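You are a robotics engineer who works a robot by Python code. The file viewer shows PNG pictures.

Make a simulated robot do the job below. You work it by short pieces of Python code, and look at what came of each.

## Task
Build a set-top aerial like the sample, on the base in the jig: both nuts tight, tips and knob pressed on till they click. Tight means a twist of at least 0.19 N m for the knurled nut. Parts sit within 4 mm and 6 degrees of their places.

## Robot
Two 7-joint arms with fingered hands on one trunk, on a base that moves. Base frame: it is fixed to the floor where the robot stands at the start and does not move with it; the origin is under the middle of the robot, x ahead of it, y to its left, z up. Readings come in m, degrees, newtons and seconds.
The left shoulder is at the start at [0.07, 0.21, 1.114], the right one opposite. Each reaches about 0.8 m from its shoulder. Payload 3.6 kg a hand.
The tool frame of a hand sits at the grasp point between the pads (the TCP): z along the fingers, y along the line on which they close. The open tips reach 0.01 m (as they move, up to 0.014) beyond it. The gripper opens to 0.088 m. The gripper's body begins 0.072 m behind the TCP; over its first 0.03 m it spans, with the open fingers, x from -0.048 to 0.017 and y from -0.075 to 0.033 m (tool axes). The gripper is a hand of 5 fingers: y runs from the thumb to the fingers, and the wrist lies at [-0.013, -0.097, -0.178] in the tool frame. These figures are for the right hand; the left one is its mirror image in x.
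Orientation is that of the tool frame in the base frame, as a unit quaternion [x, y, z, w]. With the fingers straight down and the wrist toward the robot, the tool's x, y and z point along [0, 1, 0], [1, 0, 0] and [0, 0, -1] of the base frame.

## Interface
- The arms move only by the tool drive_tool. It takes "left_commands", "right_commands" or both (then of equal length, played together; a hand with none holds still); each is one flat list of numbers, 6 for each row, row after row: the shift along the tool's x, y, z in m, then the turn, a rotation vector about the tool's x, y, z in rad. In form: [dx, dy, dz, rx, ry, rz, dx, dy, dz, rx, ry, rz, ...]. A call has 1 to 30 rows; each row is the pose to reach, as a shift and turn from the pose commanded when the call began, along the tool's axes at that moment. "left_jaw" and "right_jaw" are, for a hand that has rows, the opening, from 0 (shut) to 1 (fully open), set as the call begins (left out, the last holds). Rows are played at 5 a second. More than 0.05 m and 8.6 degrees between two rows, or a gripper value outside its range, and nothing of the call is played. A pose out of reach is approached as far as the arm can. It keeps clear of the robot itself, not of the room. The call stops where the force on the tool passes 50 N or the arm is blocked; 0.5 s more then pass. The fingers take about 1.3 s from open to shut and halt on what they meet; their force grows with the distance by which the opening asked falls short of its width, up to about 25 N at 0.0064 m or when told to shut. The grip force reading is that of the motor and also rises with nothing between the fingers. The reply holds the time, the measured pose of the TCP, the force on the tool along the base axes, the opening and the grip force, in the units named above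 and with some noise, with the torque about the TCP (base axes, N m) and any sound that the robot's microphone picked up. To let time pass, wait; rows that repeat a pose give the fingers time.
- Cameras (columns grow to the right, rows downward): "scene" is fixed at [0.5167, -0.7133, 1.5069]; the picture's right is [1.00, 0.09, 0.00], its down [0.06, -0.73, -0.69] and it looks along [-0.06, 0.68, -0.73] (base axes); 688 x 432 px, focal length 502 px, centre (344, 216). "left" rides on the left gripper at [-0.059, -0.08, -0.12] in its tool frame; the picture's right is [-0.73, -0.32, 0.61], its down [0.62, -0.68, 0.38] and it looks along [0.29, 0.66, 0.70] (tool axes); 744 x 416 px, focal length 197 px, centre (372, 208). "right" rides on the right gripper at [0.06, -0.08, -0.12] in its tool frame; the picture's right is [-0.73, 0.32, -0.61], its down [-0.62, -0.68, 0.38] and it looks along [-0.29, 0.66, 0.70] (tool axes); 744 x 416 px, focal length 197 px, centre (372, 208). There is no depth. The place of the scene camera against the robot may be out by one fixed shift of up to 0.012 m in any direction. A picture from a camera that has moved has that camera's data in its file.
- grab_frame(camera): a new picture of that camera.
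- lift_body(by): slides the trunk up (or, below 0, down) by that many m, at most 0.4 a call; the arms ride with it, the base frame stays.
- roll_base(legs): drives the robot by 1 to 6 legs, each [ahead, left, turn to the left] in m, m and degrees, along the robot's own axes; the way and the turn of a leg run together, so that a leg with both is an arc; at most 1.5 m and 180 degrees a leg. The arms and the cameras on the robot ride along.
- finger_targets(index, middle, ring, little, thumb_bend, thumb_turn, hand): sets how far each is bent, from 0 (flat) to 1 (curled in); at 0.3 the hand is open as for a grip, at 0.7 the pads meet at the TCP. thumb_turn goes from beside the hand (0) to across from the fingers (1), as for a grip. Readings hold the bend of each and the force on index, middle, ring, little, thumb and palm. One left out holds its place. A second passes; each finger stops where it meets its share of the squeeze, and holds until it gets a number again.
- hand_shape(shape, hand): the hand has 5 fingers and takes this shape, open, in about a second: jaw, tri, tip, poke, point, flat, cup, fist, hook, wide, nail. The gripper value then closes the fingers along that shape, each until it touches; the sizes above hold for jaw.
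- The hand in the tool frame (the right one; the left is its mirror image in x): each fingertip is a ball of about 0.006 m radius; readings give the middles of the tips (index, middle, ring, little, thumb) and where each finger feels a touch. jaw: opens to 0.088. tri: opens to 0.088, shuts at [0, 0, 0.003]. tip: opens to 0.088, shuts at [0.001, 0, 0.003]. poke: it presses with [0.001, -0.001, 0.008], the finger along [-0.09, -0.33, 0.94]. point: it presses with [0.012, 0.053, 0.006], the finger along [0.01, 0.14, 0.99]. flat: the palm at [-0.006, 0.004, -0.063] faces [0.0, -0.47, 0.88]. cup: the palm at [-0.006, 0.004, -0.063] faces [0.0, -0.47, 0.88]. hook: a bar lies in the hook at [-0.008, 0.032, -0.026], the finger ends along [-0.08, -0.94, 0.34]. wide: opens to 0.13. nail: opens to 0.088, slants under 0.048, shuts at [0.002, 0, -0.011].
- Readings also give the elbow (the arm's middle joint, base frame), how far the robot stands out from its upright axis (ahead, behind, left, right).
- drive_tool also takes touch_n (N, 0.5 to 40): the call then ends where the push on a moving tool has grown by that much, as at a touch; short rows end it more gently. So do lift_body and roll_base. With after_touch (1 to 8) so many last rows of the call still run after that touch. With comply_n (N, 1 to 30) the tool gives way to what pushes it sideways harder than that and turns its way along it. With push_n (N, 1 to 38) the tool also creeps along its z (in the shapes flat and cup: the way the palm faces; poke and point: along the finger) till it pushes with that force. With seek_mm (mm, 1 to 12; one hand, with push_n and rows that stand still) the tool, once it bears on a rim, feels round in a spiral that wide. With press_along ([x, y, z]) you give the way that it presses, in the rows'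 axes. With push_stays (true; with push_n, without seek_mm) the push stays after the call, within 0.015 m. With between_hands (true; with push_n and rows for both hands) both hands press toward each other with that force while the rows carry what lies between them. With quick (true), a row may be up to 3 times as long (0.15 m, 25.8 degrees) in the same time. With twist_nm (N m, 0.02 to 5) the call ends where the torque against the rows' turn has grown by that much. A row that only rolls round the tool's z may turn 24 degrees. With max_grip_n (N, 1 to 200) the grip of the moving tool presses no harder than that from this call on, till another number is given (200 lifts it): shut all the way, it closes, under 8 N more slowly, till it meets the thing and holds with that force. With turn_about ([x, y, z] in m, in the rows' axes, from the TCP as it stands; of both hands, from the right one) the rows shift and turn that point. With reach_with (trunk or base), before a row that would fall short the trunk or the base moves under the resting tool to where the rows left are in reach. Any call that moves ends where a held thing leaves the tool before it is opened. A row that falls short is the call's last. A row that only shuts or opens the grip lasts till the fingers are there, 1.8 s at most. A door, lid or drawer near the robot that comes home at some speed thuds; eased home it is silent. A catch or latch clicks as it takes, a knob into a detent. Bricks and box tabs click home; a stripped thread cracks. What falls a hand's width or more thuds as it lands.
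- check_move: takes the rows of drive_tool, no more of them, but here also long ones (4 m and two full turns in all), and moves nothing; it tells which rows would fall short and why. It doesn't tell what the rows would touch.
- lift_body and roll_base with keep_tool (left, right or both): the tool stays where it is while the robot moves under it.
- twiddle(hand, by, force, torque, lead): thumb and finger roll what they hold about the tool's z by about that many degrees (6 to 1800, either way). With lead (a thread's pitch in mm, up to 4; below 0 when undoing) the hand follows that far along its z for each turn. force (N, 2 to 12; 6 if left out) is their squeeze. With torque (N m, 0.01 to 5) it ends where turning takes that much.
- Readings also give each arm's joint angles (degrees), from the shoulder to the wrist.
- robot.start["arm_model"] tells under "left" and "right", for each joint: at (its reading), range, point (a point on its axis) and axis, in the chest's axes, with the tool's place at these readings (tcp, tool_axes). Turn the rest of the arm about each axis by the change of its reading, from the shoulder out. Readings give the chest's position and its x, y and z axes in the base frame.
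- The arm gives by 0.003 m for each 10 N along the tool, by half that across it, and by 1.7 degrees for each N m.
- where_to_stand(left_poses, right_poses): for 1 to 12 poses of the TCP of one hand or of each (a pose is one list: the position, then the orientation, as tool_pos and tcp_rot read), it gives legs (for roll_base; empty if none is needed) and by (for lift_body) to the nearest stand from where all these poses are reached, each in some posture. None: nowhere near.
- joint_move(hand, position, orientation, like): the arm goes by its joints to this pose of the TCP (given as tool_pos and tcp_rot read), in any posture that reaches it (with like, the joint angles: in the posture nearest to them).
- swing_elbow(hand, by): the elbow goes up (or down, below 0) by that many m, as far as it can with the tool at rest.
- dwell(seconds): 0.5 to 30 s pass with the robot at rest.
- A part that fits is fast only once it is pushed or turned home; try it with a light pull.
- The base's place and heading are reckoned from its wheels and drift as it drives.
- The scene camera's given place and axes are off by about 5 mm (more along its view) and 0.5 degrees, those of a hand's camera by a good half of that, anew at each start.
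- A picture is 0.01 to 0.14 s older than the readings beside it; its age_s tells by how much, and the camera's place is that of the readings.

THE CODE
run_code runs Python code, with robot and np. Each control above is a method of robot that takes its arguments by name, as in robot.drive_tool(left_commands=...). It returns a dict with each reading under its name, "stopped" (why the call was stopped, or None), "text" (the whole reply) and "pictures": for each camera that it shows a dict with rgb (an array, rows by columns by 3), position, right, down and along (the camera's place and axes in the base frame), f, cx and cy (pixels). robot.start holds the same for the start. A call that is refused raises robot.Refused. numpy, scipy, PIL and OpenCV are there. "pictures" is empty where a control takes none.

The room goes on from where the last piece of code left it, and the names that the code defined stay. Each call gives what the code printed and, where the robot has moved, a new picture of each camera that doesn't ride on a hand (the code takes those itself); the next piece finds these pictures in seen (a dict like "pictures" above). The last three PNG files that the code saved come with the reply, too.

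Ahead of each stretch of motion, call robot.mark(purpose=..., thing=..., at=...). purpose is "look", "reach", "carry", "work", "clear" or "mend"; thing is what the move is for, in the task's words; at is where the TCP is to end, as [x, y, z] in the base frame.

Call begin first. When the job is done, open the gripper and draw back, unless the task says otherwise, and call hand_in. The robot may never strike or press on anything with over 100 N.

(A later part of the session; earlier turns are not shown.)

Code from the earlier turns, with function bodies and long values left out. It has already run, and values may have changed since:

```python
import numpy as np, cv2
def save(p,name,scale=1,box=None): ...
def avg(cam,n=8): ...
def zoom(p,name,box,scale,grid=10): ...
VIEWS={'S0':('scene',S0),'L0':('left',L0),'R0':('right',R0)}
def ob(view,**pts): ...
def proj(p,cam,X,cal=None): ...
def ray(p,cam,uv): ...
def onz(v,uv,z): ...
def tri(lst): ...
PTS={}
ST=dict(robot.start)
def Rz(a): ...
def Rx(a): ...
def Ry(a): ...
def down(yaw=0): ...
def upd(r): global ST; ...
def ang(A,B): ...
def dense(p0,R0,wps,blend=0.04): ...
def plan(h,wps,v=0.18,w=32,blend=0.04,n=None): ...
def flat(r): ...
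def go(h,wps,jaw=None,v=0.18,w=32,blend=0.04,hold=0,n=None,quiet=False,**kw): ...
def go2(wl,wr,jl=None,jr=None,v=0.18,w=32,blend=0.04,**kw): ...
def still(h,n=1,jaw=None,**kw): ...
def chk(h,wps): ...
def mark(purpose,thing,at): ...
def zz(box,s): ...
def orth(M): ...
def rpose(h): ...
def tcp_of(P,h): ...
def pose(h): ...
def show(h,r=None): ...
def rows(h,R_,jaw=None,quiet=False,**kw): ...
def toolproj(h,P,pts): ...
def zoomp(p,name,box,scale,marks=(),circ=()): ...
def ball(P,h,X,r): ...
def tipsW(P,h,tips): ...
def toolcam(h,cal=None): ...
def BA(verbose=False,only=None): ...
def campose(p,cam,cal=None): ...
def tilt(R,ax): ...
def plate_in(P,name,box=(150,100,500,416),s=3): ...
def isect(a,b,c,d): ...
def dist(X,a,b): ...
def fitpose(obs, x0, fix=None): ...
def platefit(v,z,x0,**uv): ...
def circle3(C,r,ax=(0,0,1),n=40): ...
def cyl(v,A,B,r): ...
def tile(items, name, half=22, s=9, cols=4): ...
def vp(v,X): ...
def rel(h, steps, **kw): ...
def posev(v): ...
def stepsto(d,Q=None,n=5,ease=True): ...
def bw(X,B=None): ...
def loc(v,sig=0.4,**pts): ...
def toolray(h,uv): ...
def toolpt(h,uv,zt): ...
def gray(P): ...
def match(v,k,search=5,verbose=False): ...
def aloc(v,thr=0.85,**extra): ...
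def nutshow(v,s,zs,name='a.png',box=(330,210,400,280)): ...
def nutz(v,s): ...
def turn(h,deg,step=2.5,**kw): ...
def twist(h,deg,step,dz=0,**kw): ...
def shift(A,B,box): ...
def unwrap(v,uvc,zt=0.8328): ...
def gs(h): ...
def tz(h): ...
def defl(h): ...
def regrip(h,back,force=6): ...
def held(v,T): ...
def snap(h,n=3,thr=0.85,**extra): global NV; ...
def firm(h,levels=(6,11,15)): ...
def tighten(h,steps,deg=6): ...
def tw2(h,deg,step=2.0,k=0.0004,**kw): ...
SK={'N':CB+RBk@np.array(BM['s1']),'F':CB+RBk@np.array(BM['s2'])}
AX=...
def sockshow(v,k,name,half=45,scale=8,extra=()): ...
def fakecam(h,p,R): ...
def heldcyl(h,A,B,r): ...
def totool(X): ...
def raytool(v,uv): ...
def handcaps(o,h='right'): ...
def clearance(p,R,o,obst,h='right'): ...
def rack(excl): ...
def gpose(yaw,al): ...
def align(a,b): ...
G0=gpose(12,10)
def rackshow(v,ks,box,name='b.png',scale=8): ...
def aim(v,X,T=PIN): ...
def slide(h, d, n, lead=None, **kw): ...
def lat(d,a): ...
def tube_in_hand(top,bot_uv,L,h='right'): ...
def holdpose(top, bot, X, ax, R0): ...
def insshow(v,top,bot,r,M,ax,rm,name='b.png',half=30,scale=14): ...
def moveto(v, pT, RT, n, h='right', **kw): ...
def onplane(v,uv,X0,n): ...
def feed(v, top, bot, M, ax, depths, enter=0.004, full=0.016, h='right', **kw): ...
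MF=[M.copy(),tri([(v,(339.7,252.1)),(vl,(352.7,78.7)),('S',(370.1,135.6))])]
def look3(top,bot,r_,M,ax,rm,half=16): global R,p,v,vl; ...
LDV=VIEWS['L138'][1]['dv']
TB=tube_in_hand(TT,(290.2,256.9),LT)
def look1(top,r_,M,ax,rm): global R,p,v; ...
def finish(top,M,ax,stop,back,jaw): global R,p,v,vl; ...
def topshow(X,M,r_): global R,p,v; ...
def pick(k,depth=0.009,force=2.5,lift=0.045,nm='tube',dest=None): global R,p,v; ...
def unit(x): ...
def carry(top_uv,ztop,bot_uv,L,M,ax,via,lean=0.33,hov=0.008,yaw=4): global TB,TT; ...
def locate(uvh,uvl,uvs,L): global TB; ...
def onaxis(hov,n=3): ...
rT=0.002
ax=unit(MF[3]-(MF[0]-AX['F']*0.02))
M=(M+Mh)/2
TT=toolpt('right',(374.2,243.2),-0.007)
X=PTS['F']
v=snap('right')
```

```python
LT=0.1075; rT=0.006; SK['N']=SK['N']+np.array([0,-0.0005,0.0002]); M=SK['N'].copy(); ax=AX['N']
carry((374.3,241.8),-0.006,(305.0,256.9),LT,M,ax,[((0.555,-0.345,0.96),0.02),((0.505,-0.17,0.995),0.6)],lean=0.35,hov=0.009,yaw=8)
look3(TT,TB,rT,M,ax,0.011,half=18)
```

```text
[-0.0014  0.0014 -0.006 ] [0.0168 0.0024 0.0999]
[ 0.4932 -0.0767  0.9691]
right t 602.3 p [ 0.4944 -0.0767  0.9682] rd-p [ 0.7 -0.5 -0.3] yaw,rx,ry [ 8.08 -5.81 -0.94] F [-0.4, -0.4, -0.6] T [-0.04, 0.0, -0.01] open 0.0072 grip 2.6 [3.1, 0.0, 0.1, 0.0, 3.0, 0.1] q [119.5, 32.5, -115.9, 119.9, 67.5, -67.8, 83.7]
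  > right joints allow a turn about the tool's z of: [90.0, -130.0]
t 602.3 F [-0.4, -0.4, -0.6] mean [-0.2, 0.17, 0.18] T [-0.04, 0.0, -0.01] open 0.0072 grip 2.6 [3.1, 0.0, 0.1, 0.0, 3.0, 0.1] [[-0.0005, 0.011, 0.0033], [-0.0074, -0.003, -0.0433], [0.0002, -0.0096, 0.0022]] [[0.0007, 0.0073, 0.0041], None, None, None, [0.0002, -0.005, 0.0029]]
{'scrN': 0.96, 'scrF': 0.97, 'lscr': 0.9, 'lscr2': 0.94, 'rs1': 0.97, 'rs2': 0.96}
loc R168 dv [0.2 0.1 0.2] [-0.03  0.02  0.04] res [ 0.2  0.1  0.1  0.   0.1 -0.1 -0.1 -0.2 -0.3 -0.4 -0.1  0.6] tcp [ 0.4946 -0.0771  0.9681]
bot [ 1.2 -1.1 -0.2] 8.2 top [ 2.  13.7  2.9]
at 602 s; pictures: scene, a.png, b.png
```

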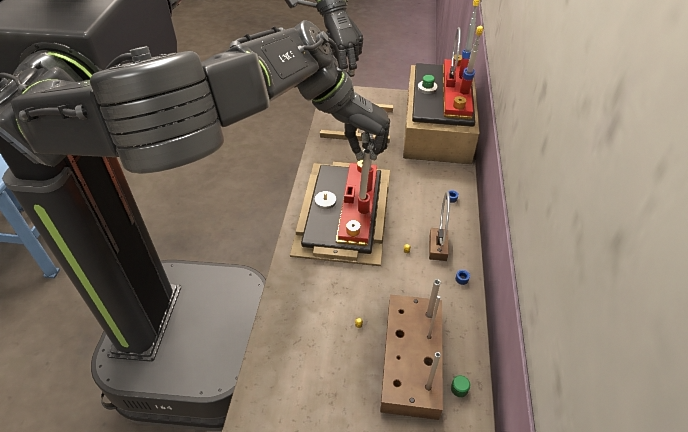

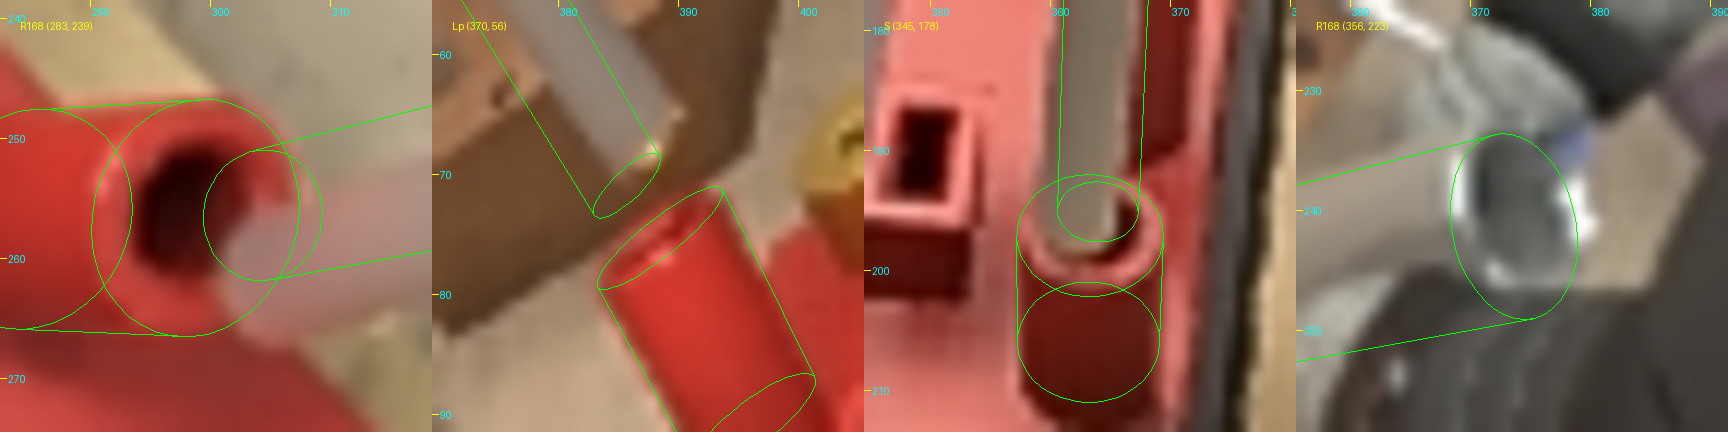

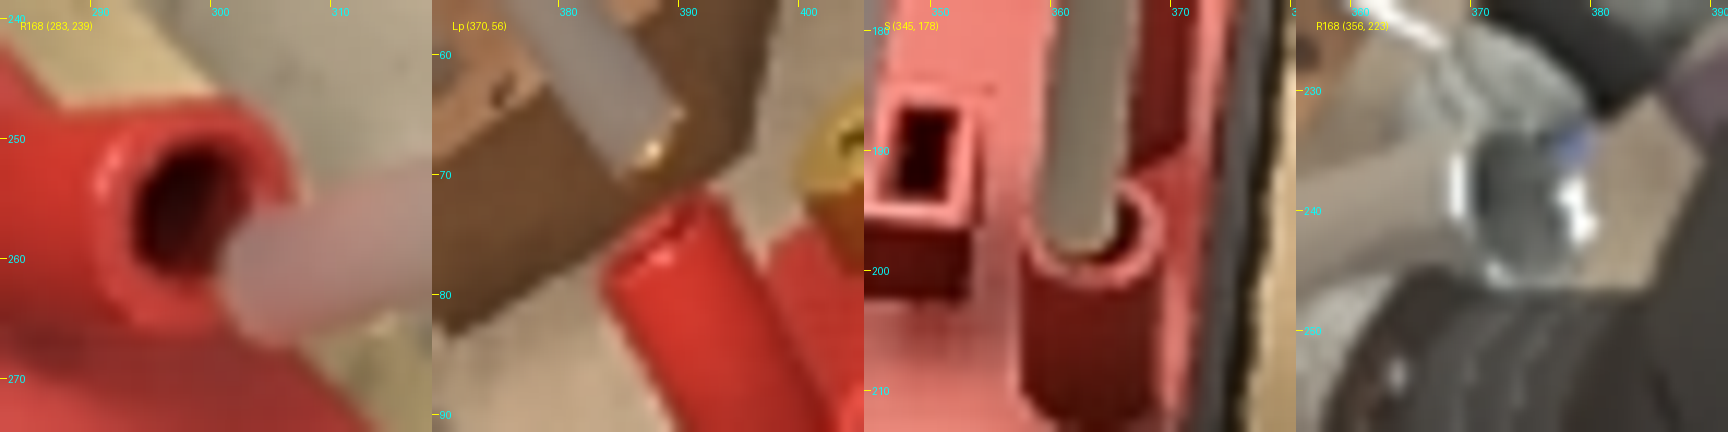

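```python
Mt=tri([(v,(299.6,256.7)),('Lp',(389.2,75.7)),('S',(364.0,197.2))]); Mh=onplane(v,(299.6,256.7),M,ax); print(Mt,Mh); M=(Mt+Mh)/2; SK['N']=M.copy()
TT=toolpt('right',(374.4,241.2),-0.006)
locate((306.1,262.3),(388.2,68.1),(363.1,196.5),LT)
onaxis(0.0045); look3(TT,TB,rT,M,ax,0.011,half=18)
```

```text
[ 0.495  -0.0672  0.8595] [ 0.4954 -0.0673  0.8593]
tri [ 0.4927 -0.0748  0.8681] len 0.1062 [array([ 0.1, -0.5]), array([-0.4,  0.1]), array([-0.7,  0.3])]
hand [ 0.4928 -0.0754  0.8668]
off [-2.3 -5.9 -1.3] 9.5
right t 603.2 p [ 0.4955 -0.0702  0.9644] rd-p [ 0.4 -1.   0.4] yaw,rx,ry [ 8.01 -5.83 -0.92] F [-0.1, -0.2, -0.3] T [-0.01, -0.01, 0.01] open 0.0049 grip 2.2 [3.1, 0.0, 0.1, 0.0, 3.0, 0.0] q [118.8, 31.2, -115.7, 119.2, 67.2, -68.0, 84.4]
  > right joints allow a turn about the tool's z of: [90.0, -130.0]
{'scrN': 0.94, 'scrF': 0.97, 'lscr': 0.9, 'lscr2': 0.92, 'rs1': 0.97, 'rs2': 0.95}
loc R169 dv [0.7 0.6 0.3] [-0.06  0.05 -0.01] res [ 0.3  0.2  0.1  0.1 -0.2 -0.3 -0.  -0.1 -0.2 -0.2 -0.   0.5] tcp [ 0.4955 -0.0713  0.9645]
bot [-1.4 -1.2 -0.3] 4.8 top [ 3.3 18.3  3.9]
at 603 s; pictures: scene, a.png, b.png
```

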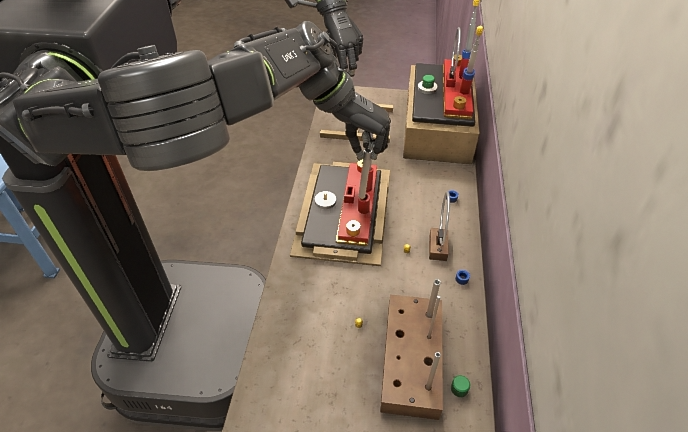

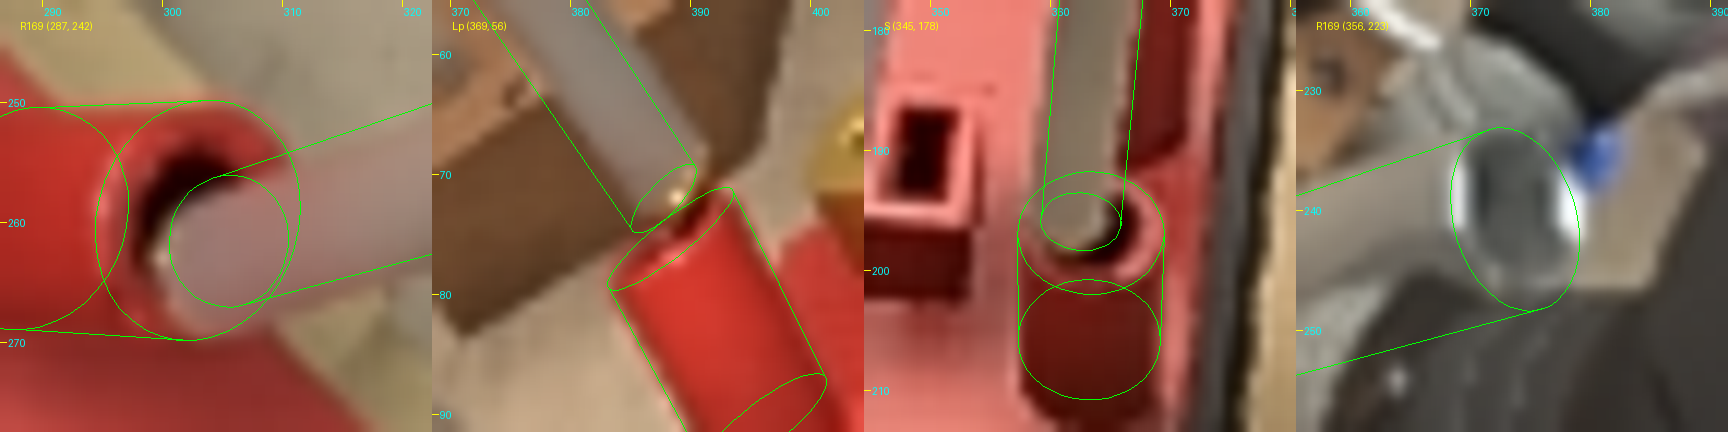

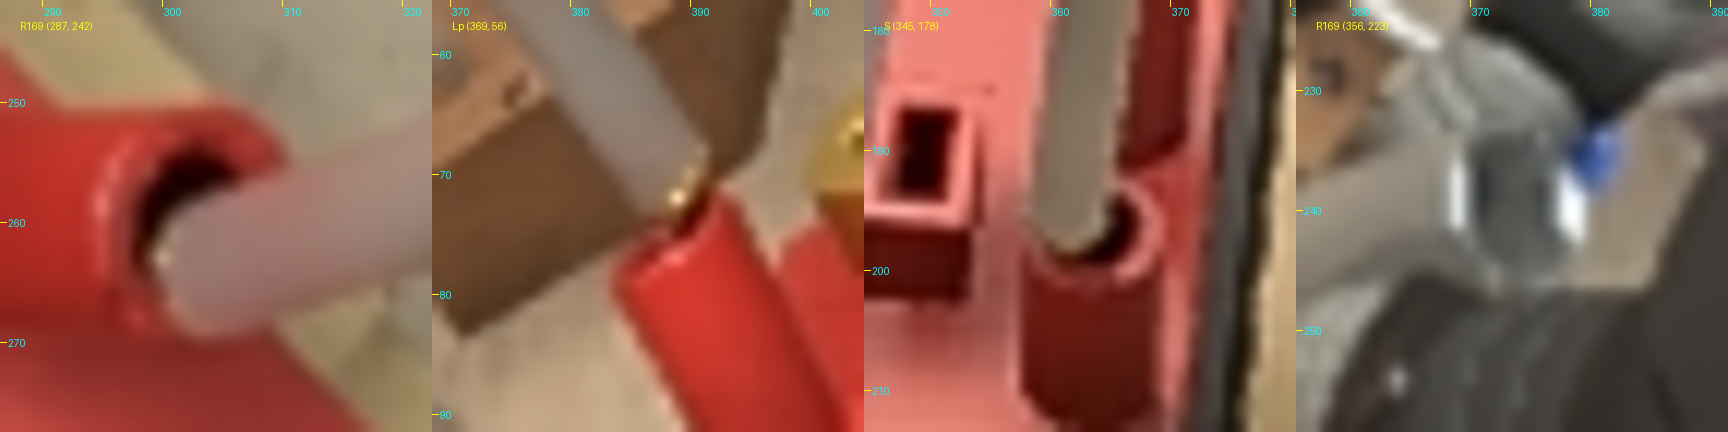

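```python
locate((305.5,264.3),(388.8,71.7),(362.0,195.9),LT)
r=feed(v,TT,TB,M,ax,[-0.0045,-0.004,-0.001,0.0018,0.003,0.005,0.007,0.010,0.016],enter=0.0018,full=0.010,touch_n=2.5); gs('right')
look1(TT,rT,M,ax,0.011)
```

```text
tri [ 0.4916 -0.0697  0.8648] len 0.106 [array([ 0. , -0.8]), array([ 0.2, -0.3]), array([-0.1,  0.2])]
hand [ 0.4916 -0.0707  0.8633]
off [-3.5 -1.9 -0.4] 5.2
right t 605.9 p [ 0.4909 -0.0847  0.9397] rd-p [1.3 1.1 1.4] yaw,rx,ry [ 8.   -5.75 -0.84] F [0.1, -0.2, 0.1] T [0.01, -0.02, 0.01] open 0.0 grip 1.7 [0.0, 0.0, 0.1, 0.0, 0.2, 0.1] q [116.1, 33.5, -117.6, 121.4, 62.2, -67.2, 86.1]
  > right joints allow a turn about the tool's z of: [90.0, -130.0]
t 605.9 F [0.1, -0.2, 0.1] mean [-0.2, 0.17, 0.18] T [0.01, -0.02, 0.01] open 0.0 grip 1.7 [0.0, 0.0, 0.1, 0.0, 0.2, 0.1] [[0.0023, 0.0035, 0.0031], [-0.008, -0.0026, -0.0433], [0.0011, -0.0045, 0.0018]] [[0.0007, 0.0067, 0.0039], None, None, None, [0.0, -0.0057, 0.0031]]
{'scrN': 0.95, 'scrF': 0.97, 'lscr': 0.89, 'lscr2': 0.93, 'rs1': 0.93, 'rs2': 0.91}
loc R170 dv [ 1.1 -0.3  0.8] [ 0.01  0.09 -0.02] res [ 0.3  0.1  0.1  0.1  0.2 -0.3 -0.3 -0.2 -0.3 -0.4  0.   0.6] tcp [ 0.4922 -0.0855  0.9402]
top [-0.2 -0.2 -0. ] 88.9
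at 606 s; pictures: scene, b.png
```

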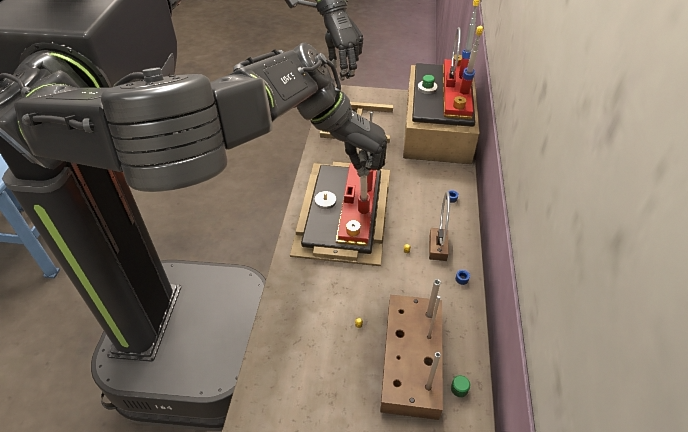

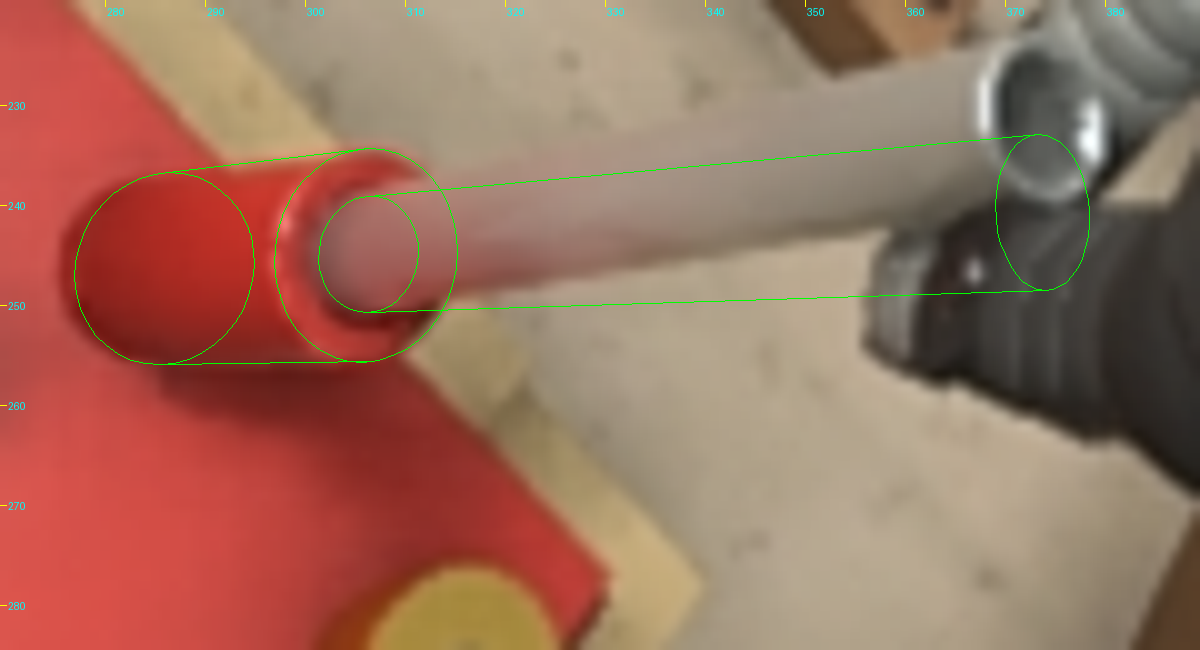

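```python
v=snap('right',4); p,R=posev(v)
VIEWS['S']=('scene',avg('scene',4)); VIEWS['Lp']=('left',avg('left',4)); VIEWS['Lp'][1]['dv']=LDV
zoomp(VIEWS[v][1],'b.png',(270,205,400,285),9,[],cyl(v,M+ax*0.0705,M,0.006))
zoomp(VIEWS['S'][1],'a.png',(335,140,400,220),11,[],cyl('S',M+ax*0.0705,M,0.006))
zoomp(VIEWS['Lp'][1],'c.png',(320,0,420,100),9,[],cyl('Lp',M+ax*0.0705,M,0.006))
```

```text
{'scrN': 0.95, 'scrF': 0.97, 'lscr': 0.89, 'lscr2': 0.93, 'rs1': 0.93, 'rs2': 0.92}
loc R171 dv [ 1.1 -0.3  0.8] [ 0.01  0.08 -0.02] res [ 0.3  0.1  0.1  0.1  0.2 -0.3 -0.3 -0.1 -0.3 -0.5  0.   0.6] tcp [ 0.4922 -0.0855  0.9402]
at 606 s; pictures: b.png, a.png, c.png
```

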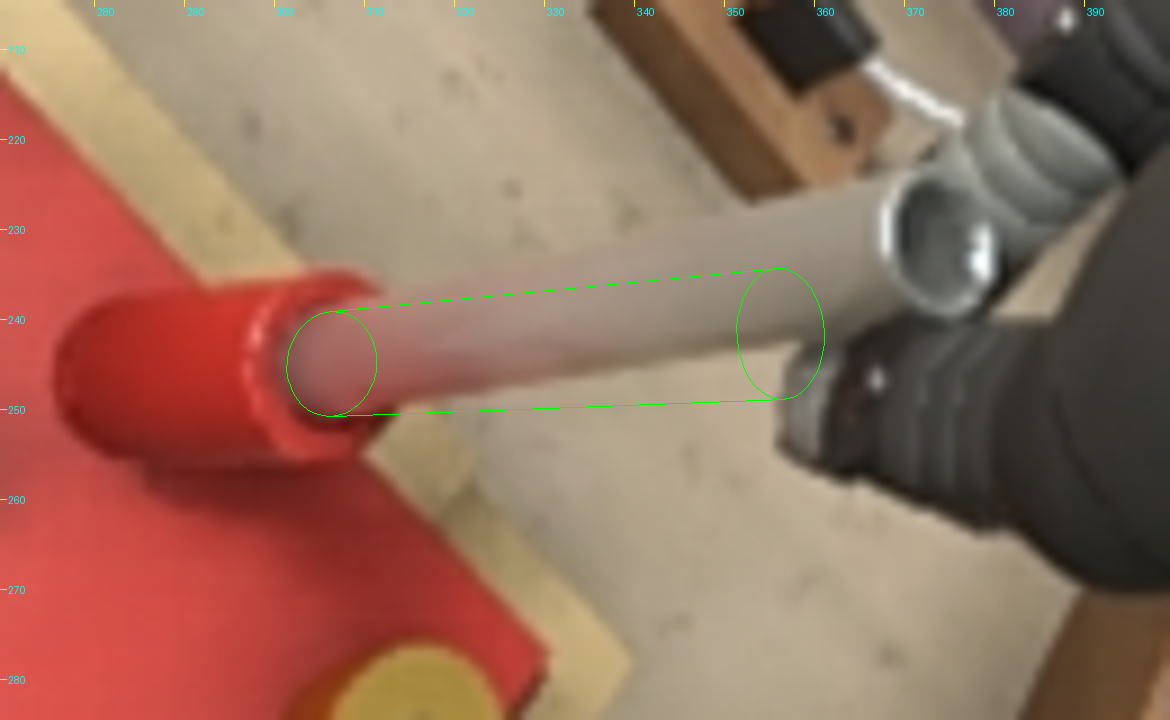

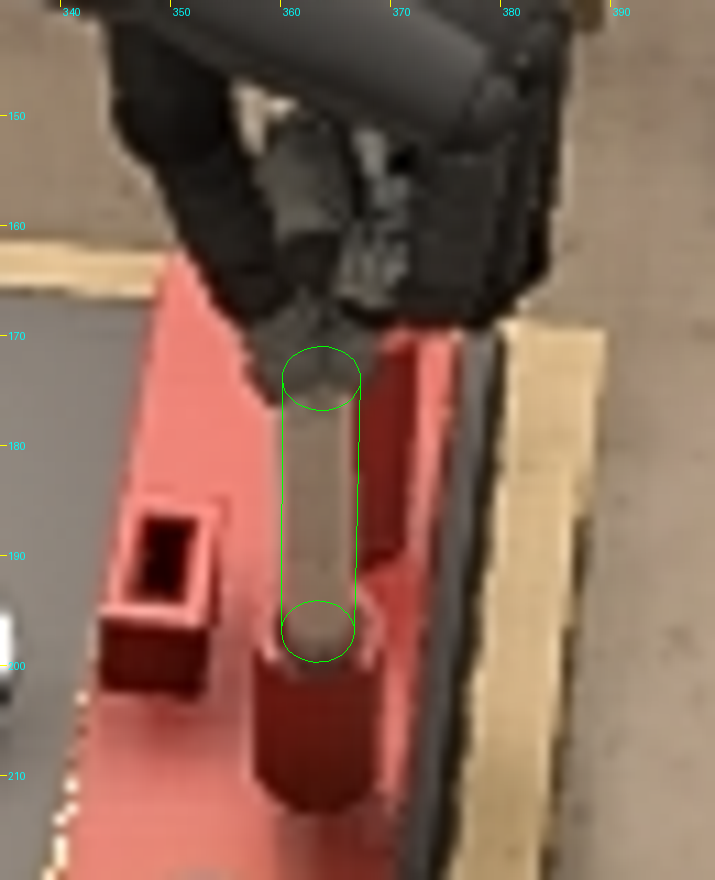

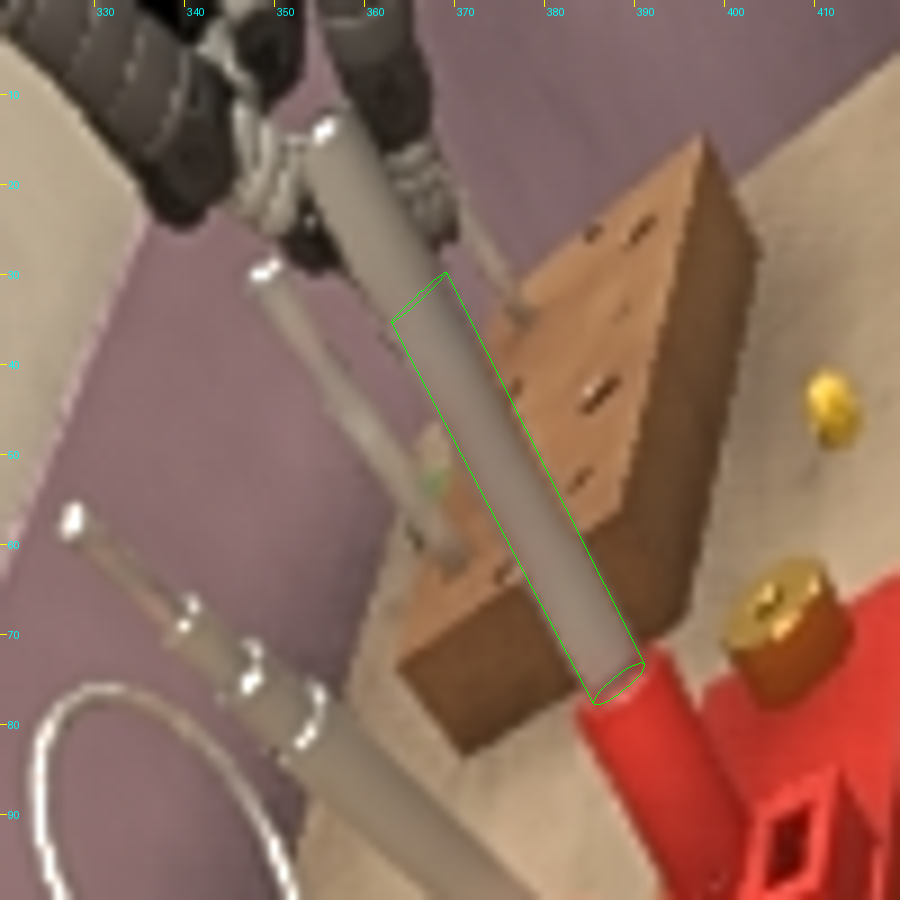

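```python
X=tri([(v,(374.8,231.7)),('Lp',(355.6,15.0))]); print(X,vp(v,X),vp('Lp',X),'lat',np.round(lat(X-M,ax)*1000,1),'along',round((X-M)@ax*1000,1),'tool',R.T@(X-p))
u=unit(X-M); print('angle to axis',np.degrees(np.arccos(u@ax)))
zoomp(VIEWS[v][1],'b.png',(270,205,400,285),9,[],cyl(v,X,X-u*LT,0.006)+cyl(v,M,M-ax*.04,0.011))
zoomp(VIEWS['Lp'][1],'c.png',(320,0,420,100),9,[],cyl('Lp',X,X-u*LT,0.006)+cyl('Lp',M,M-ax*.04,0.011))
print(ST['right_fingertips'],R.T@u, R.T@ax)
```

```text
[ 0.4918 -0.0766  0.9563] [374.8002 231.6997] [355.6002  15.    ] lat [-2.5 10.7  2.2] along 96.7 tool [ 0.0071  0.0008 -0.0169]
angle to axis 6.607256513228621
[[0.0023, 0.0035, 0.0031], [-0.008, -0.0026, -0.0433], [-0.021, -0.005, -0.049], [-0.0311, -0.0074, -0.0542], [0.0011, -0.0045, 0.0018]] [-0.1922 -0.0465 -0.9803] [-0.3035 -0.0361 -0.9522]
at 606 s; pictures: b.png, c.png
```

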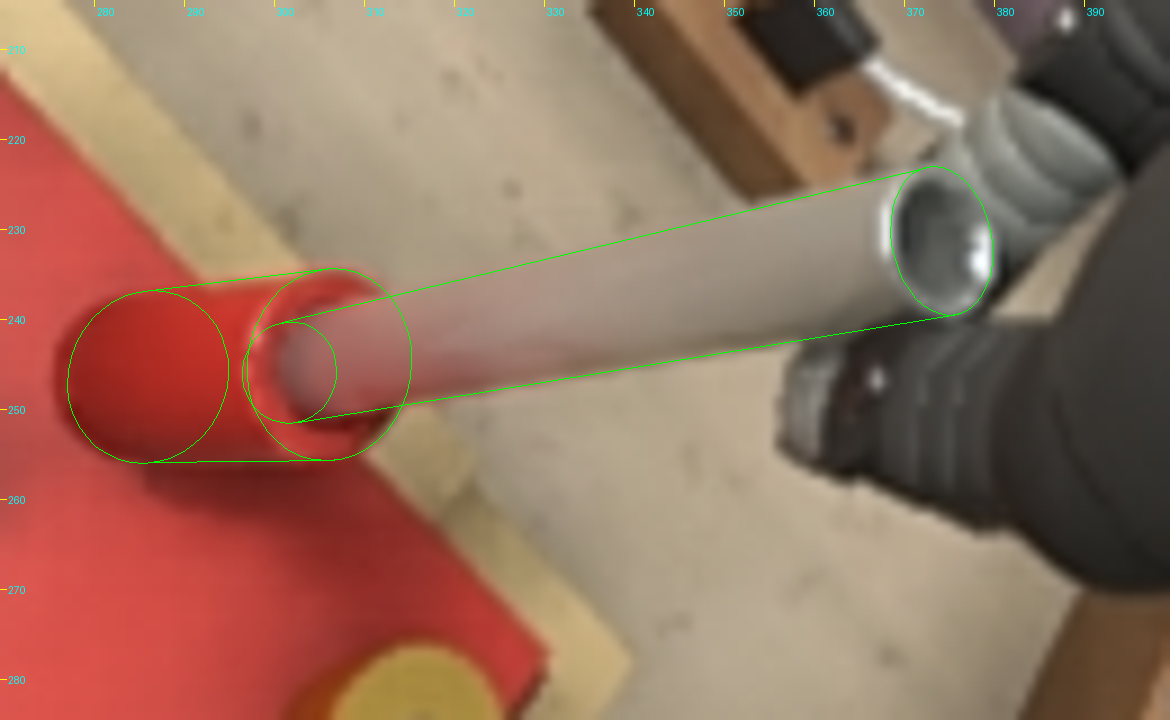

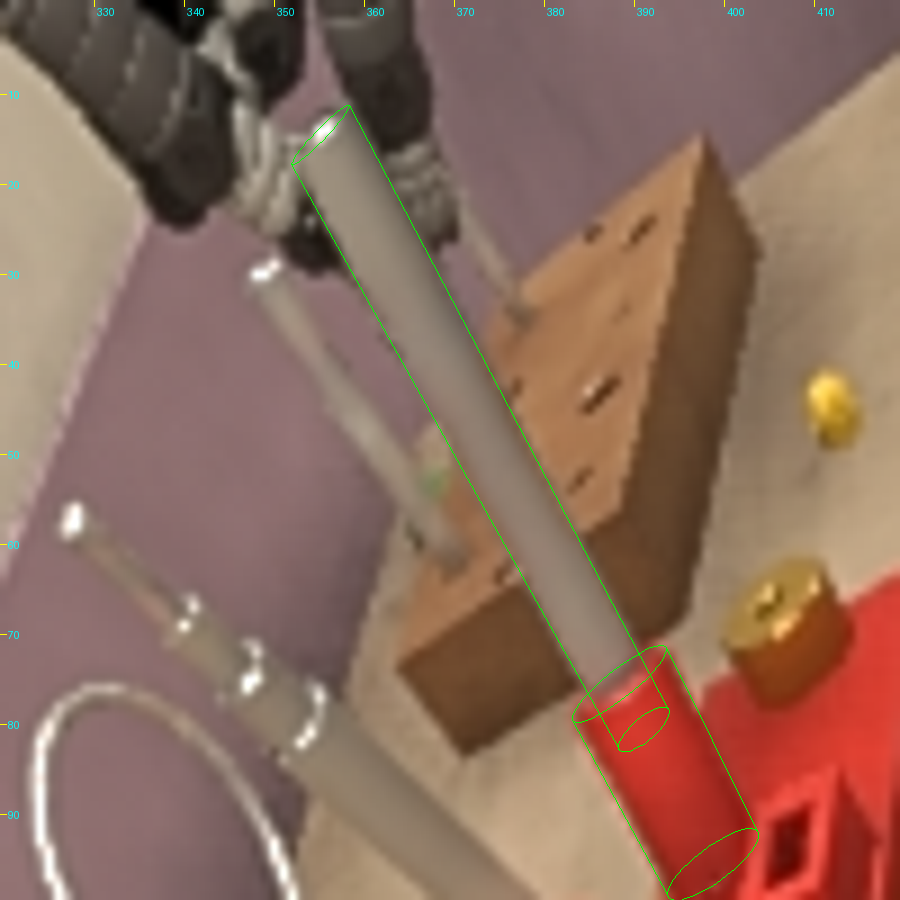

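```python
mark('mend','thickest tube',p)
r=rows('right',[[0]*6]*3,jaw=0.024/0.088); gs('right')
v=snap('right',4); p,R=posev(v); VIEWS['Lp']=('left',avg('left',4)); VIEWS['Lp'][1]['dv']=LDV
zoomp(VIEWS[v][1],'b.png',(270,205,400,285),9,[],cyl(v,M+ax*0.0705,M,0.006))
zoomp(VIEWS['Lp'][1],'c.png',(320,0,420,100),9,[],cyl('Lp',M+ax*0.0705,M,0.006))
```

```text
right t 607.2 p [ 0.4911 -0.0844  0.9398] rd-p [1.3 1.  1.4] yaw,rx,ry [ 8.   -5.75 -0.86] F [0.3, -0.1, -0.1] T [-0.02, -0.02, 0.01] open 0.0234 grip 0.1 [0.1, 0.0, 0.1, 0.0, 0.0, 0.0] q [116.1, 33.5, -117.6, 121.4, 62.2, -67.2, 86.1]
  > right joints allow a turn about the tool's z of: [90.0, -130.0]
t 607.2 F [0.3, -0.1, -0.1] mean [0.06, 0.05, 0.0] T [-0.02, -0.02, 0.01] open 0.0234 grip 0.1 [0.1, 0.0, 0.1, 0.0, 0.0, 0.0] [[-0.0003, 0.0177, 0.0031], [-0.0067, -0.0031, -0.0396], [-0.0003, -0.019, 0.0033]] [[0.0007, 0.0067, 0.0039], None, None, None, [0.0, -0.0057, 0.0031]]
{'scrN': 0.97, 'scrF': 0.96, 'lscr': 0.93, 'lscr2': 0.95, 'rs2': 0.93}
loc R172 dv [ 0.8 -0.4  0.7] [-0.    0.08 -0.02] res [ 0.2 -0.1  0.1  0.1 -0.4 -0.5 -0.1 -0.1  0.1  0.4] tcp [ 0.4923 -0.085   0.9402]
at 607 s; pictures: scene, b.png, c.png
```

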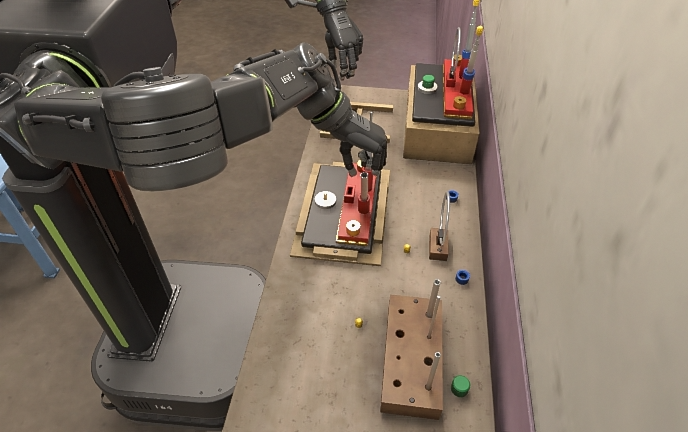

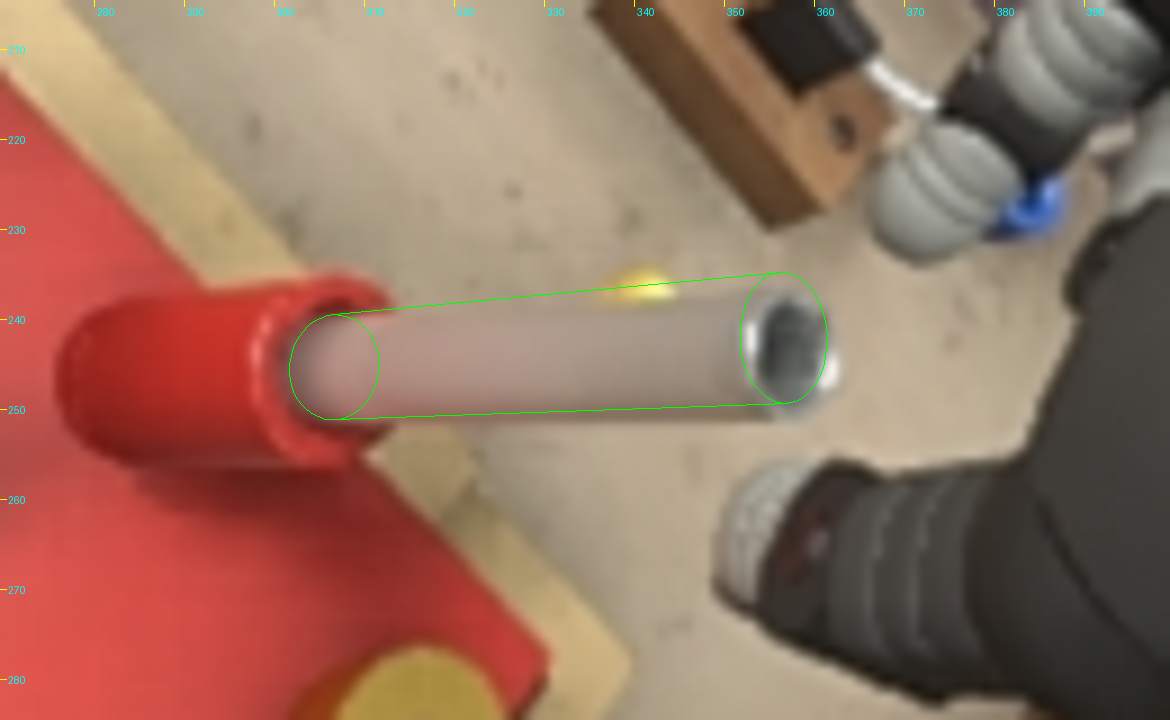

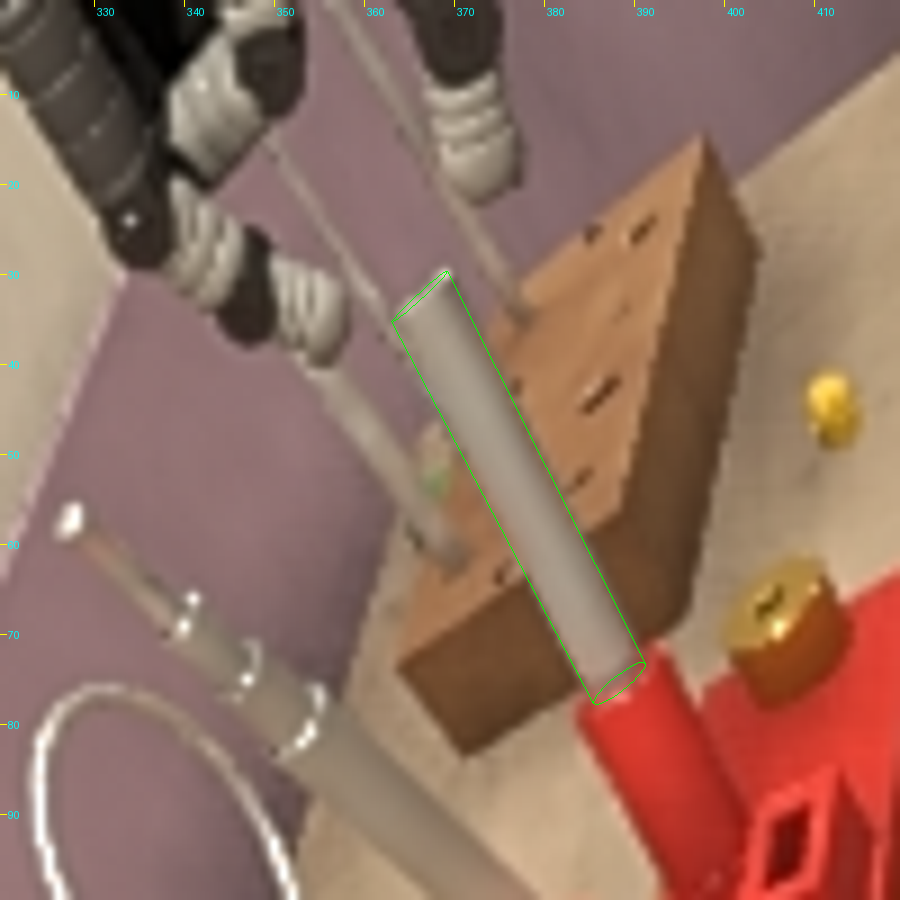

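```python
MN=[M.copy(),tri([(v,(357.4,244.1)),('Lp',(366.2,32.4))])]; print(MN[1],lat(MN[1]-M,ax),(MN[1]-M)@ax)
X=PTS['B']; mark('reach','second tube',X-[0,0,0.006])
r=go('right',[(np.array([0.497,-0.095,0.972]),gpose(8,7)),(np.array([0.60,-0.255,0.972]),G0),(np.array([X[0],X[1],0.945]),G0)],v=0.2,jaw=0.021/0.088,blend=0.025)
v=snap('right'); p,R=posev(v)
rackshow(v,'BDH',(300,200,410,300),scale=8); print(aim(v,X-[0,0,0.009]))
```

```text
[ 0.4942 -0.0826  0.9288] [-0.0003 -0.0006 -0.0001] 0.07105895061388687
right t 610.3 p [ 0.6141 -0.2719  0.9454] rd-p [ 0.5 -1.3  0.5] yaw,rx,ry [12.15 -9.83 -2.01] F [0.5, -0.8, -0.2] T [0.0, 0.03, -0.05] open 0.0234 grip 0.1 [0.0, 0.0, 0.0, 0.0, 0.0, 0.0] q [114.7, 49.7, -123.4, 94.7, 73.3, -48.5, 38.7]
  > right joints allow a turn about the tool's z of: [80.0, -80.0]
{'lscr': 0.92, 'lscr2': 0.89, 'rs1': 0.96, 'rs2': 0.91}
loc R173 dv [0.5 0.6 0.2] [-0.08  0.04  0.  ] res [ 0.1 -0.1 -0.2  0.3  0.4 -0.5 -0.2  0.5] tcp [ 0.614  -0.2729  0.9455]
[ 0.0095 -0.0022  0.0492]
at 610 s; pictures: scene, b.png
```

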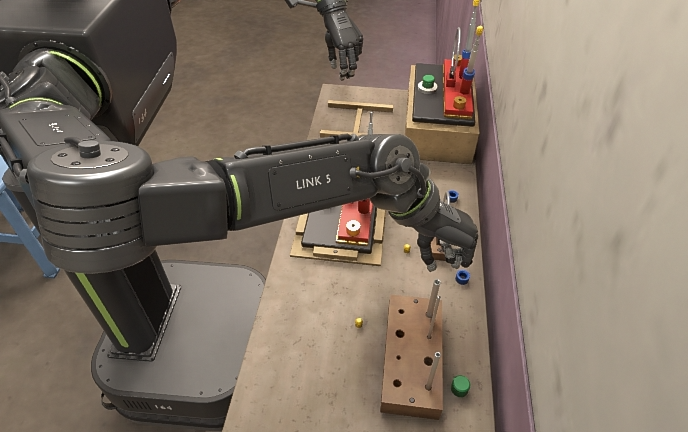

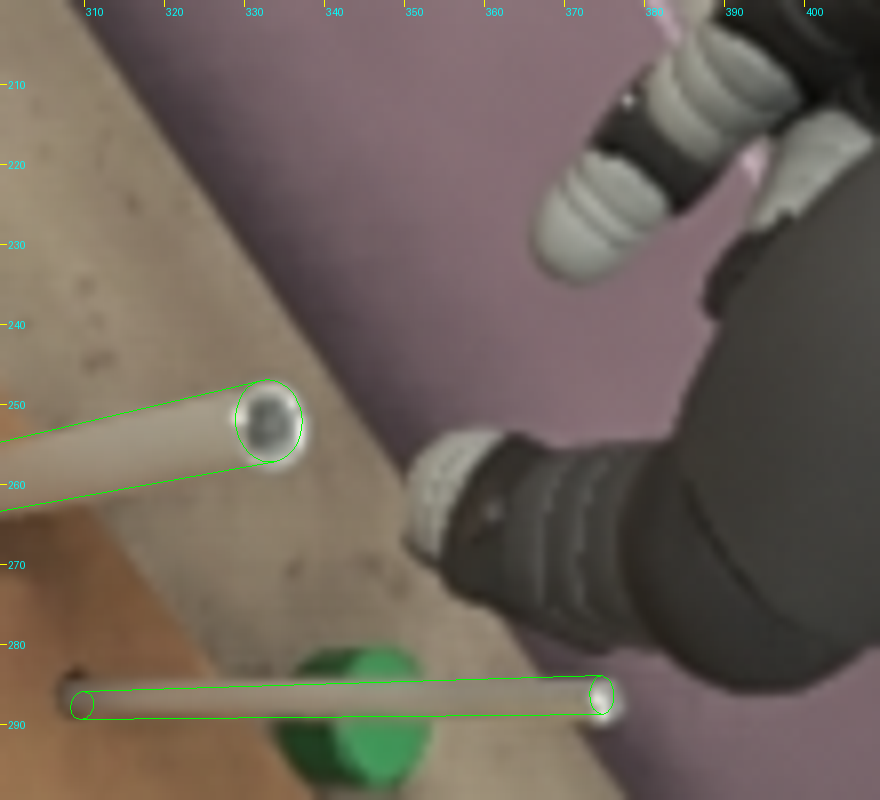

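```python
PIN=np.array([-0.0003,0.0012,0.003]); PTS['B']=onz(v,(333.4,252.6),0.9015)
print(pick('B',nm='second tube',dest=MN[1]+ax*0.008))
```

```text
{'lscr': 0.88, 'lscr2': 0.9, 'rs1': 0.96, 'rs2': 0.91}
loc R174 dv [-0.6 -1.7 -0.5] [-0.05  0.01  0.15] res [ 0.7 -0.1 -0.2  0.1 -0.2 -0.8 -0.2  0.5] tcp [ 0.6118 -0.2722  0.8953]
resid [-0.2 -0.4 -0.1] [0.1, 0.4, 0.5]
t 614.0 F [-0.6, -0.9, -0.4] mean [0.09, -0.34, -0.08] T [-0.02, 0.01, 0.01] open 0.0078 grip 2.8 [2.2, 0.0, 0.0, 0.0, 2.2, 0.1] [[0.0008, 0.0097, 0.0029], [-0.0072, -0.0026, -0.0441], [0.0001, -0.0091, 0.0018]] [[0.0011, 0.0056, 0.0025], None, None, None, [-0.0003, -0.0043, 0.0026]]
{'lscr': 0.9, 'lscr2': 0.88, 'rs1': 0.96, 'rs2': 0.91}
loc R175 dv [-0.6 -1.6 -0.2] [-0.06  0.02  0.15] res [ 0.2 -0.2  0.1  0.1 -0.2 -0.7 -0.2  0.5] tcp [ 0.6121 -0.2723  0.8955]
right t 615.6 p [ 0.6116 -0.2738  0.9405] rd-p [ 1.3  1.8 -1.4] yaw,rx,ry [12.12 -9.89 -2.1 ] F [0.6, 0.7, -0.2] T [-0.01, -0.01, 0.01] open 0.0078 grip 2.8 [2.0, 0.0, 0.0, 0.0, 2.1, 0.0] q [111.7, 51.2, -119.0, 95.4, 71.3, -50.7, 38.3]
  > right joints allow a turn about the tool's z of: [90.0, -80.0]
t 615.6 F [0.6, 0.7, -0.2] mean [0.09, -0.34, -0.08] T [-0.01, -0.01, 0.01] open 0.0078 grip 2.8 [2.0, 0.0, 0.0, 0.0, 2.1, 0.0] [[0.0008, 0.0097, 0.0029], [-0.0072, -0.0026, -0.0441], [0.0001, -0.0091, 0.0018]] [[0.0008, 0.0051, 0.0036], None, None, None, [0.0001, -0.0038, 0.0032]]
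{'lscr': 0.9, 'lscr2': 0.87, 'rs1': 0.96, 'rs2': 0.94}
loc R176 dv [-0.8 -0.7 -0.4] [-0.01 -0.03  0.06] res [ 0.2 -0.2 -0.3  0.3  0.2 -0.6 -0.3  0.4] tcp [ 0.6113 -0.2726  0.9403]
True
at 616 s; pictures: scene, c.png, a.png, b.png
```

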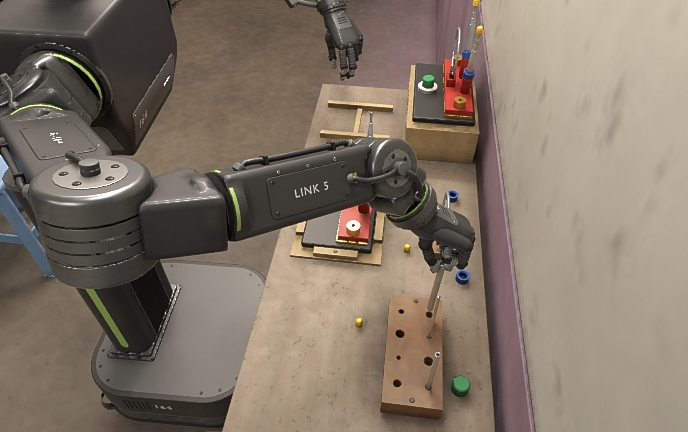

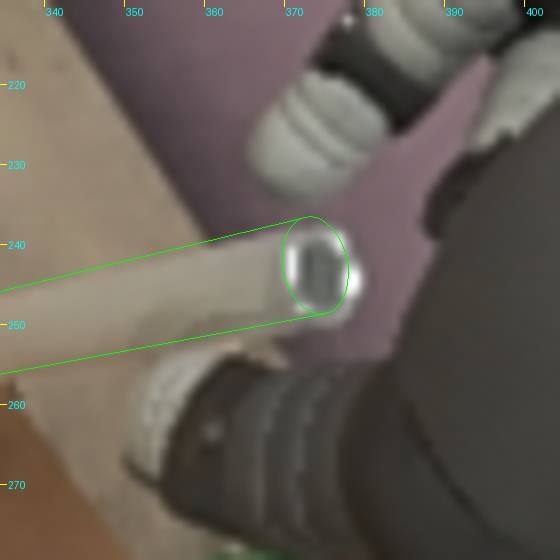

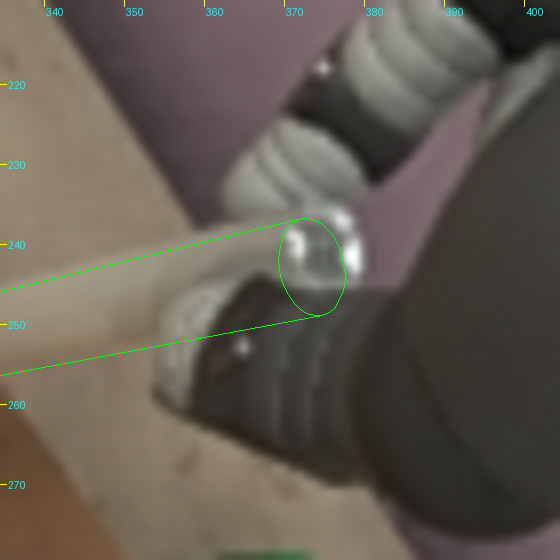

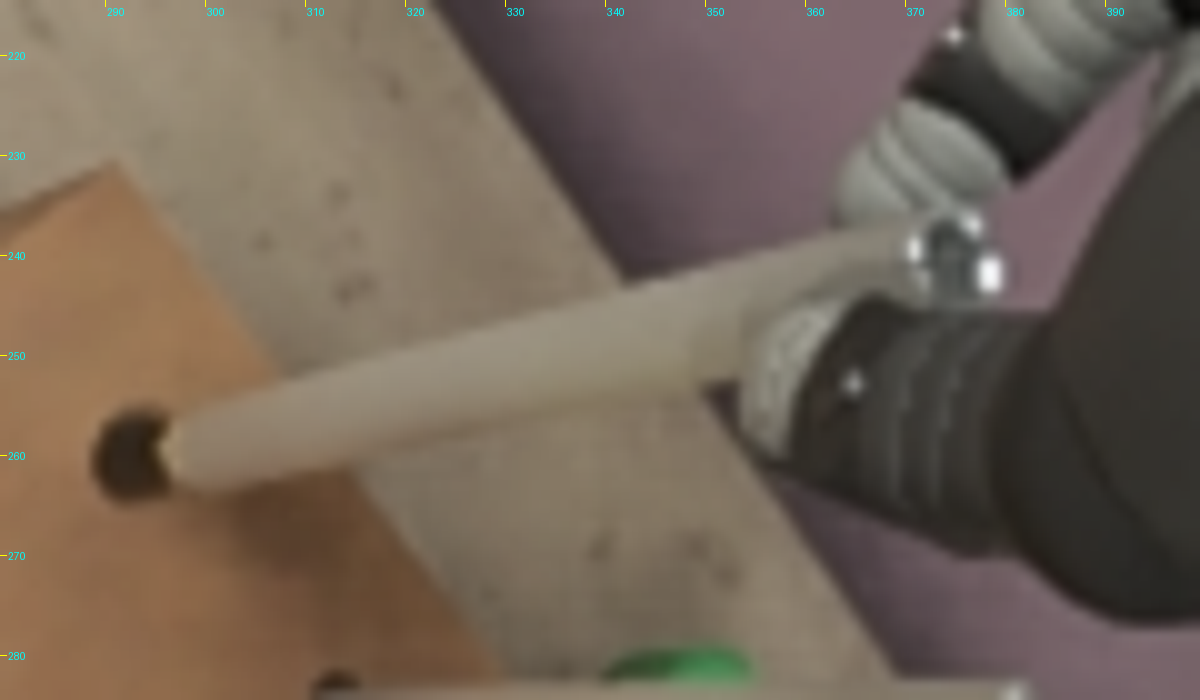

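```python
LT=0.1155; rT=0.0047; M=MN[1].copy(); ax=unit(MN[1]-(MN[0]-AX['N']*0.02)); print(ax)
carry((374.9,241.0),-0.006,(300.0,259.6),LT,M,ax,[((0.59,-0.26,0.99),0.02),((0.52,-0.16,1.065),0.6)],lean=0.3,hov=0.008,yaw=8)
look3(TT,TB,rT,M,ax,0.006,half=16)
```

```text
[-0.0127 -0.2148  0.9766]
[-0.0016  0.0024 -0.006 ] [ 0.0184 -0.0004  0.1077]
[ 0.4914 -0.0912  1.0456]
right t 619.0 p [ 0.4911 -0.0896  1.0447] rd-p [ 0.2 -0.6  2.3] yaw,rx,ry [ 8.3  -5.9  -3.06] F [0.1, 0.1, 0.5] T [0.01, 0.01, -0.03] open 0.0078 grip 2.3 [2.1, 0.0, 0.0, 0.1, 2.1, 0.0] q [129.8, 35.6, -113.7, 119.8, 77.6, -69.3, 76.3]
  > right joints allow a turn about the tool's z of: [80.0, -120.0]
t 619.0 F [0.1, 0.1, 0.5] mean [0.09, -0.34, -0.08] T [0.01, 0.01, -0.03] open 0.0078 grip 2.3 [2.1, 0.0, 0.0, 0.1, 2.1, 0.0] [[0.0008, 0.0097, 0.0029], [-0.0072, -0.0026, -0.0441], [0.0001, -0.0091, 0.0018]] [[0.0009, 0.0053, 0.0023], None, None, None, [-0.0002, -0.0036, 0.0033]]
{'scrN': 0.94, 'scrF': 0.95, 'lscr': 0.92, 'lscr2': 0.92, 'rs1': 0.96, 'rs2': 0.96}
loc R177 dv [0.3 0.2 0.1] [-0.04  0.05  0.02] res [ 0.1  0.2  0.1  0.1 -0.1 -0.3  0.1 -0.3 -0.1 -0.4 -0.1  0.6] tcp [ 0.4911 -0.0901  1.0449]
bot [-0.2  0.9  0.2] 7.0 top [ 0.7 17.9  3.9]
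at 619 s; pictures: scene, a.png, b.png
```

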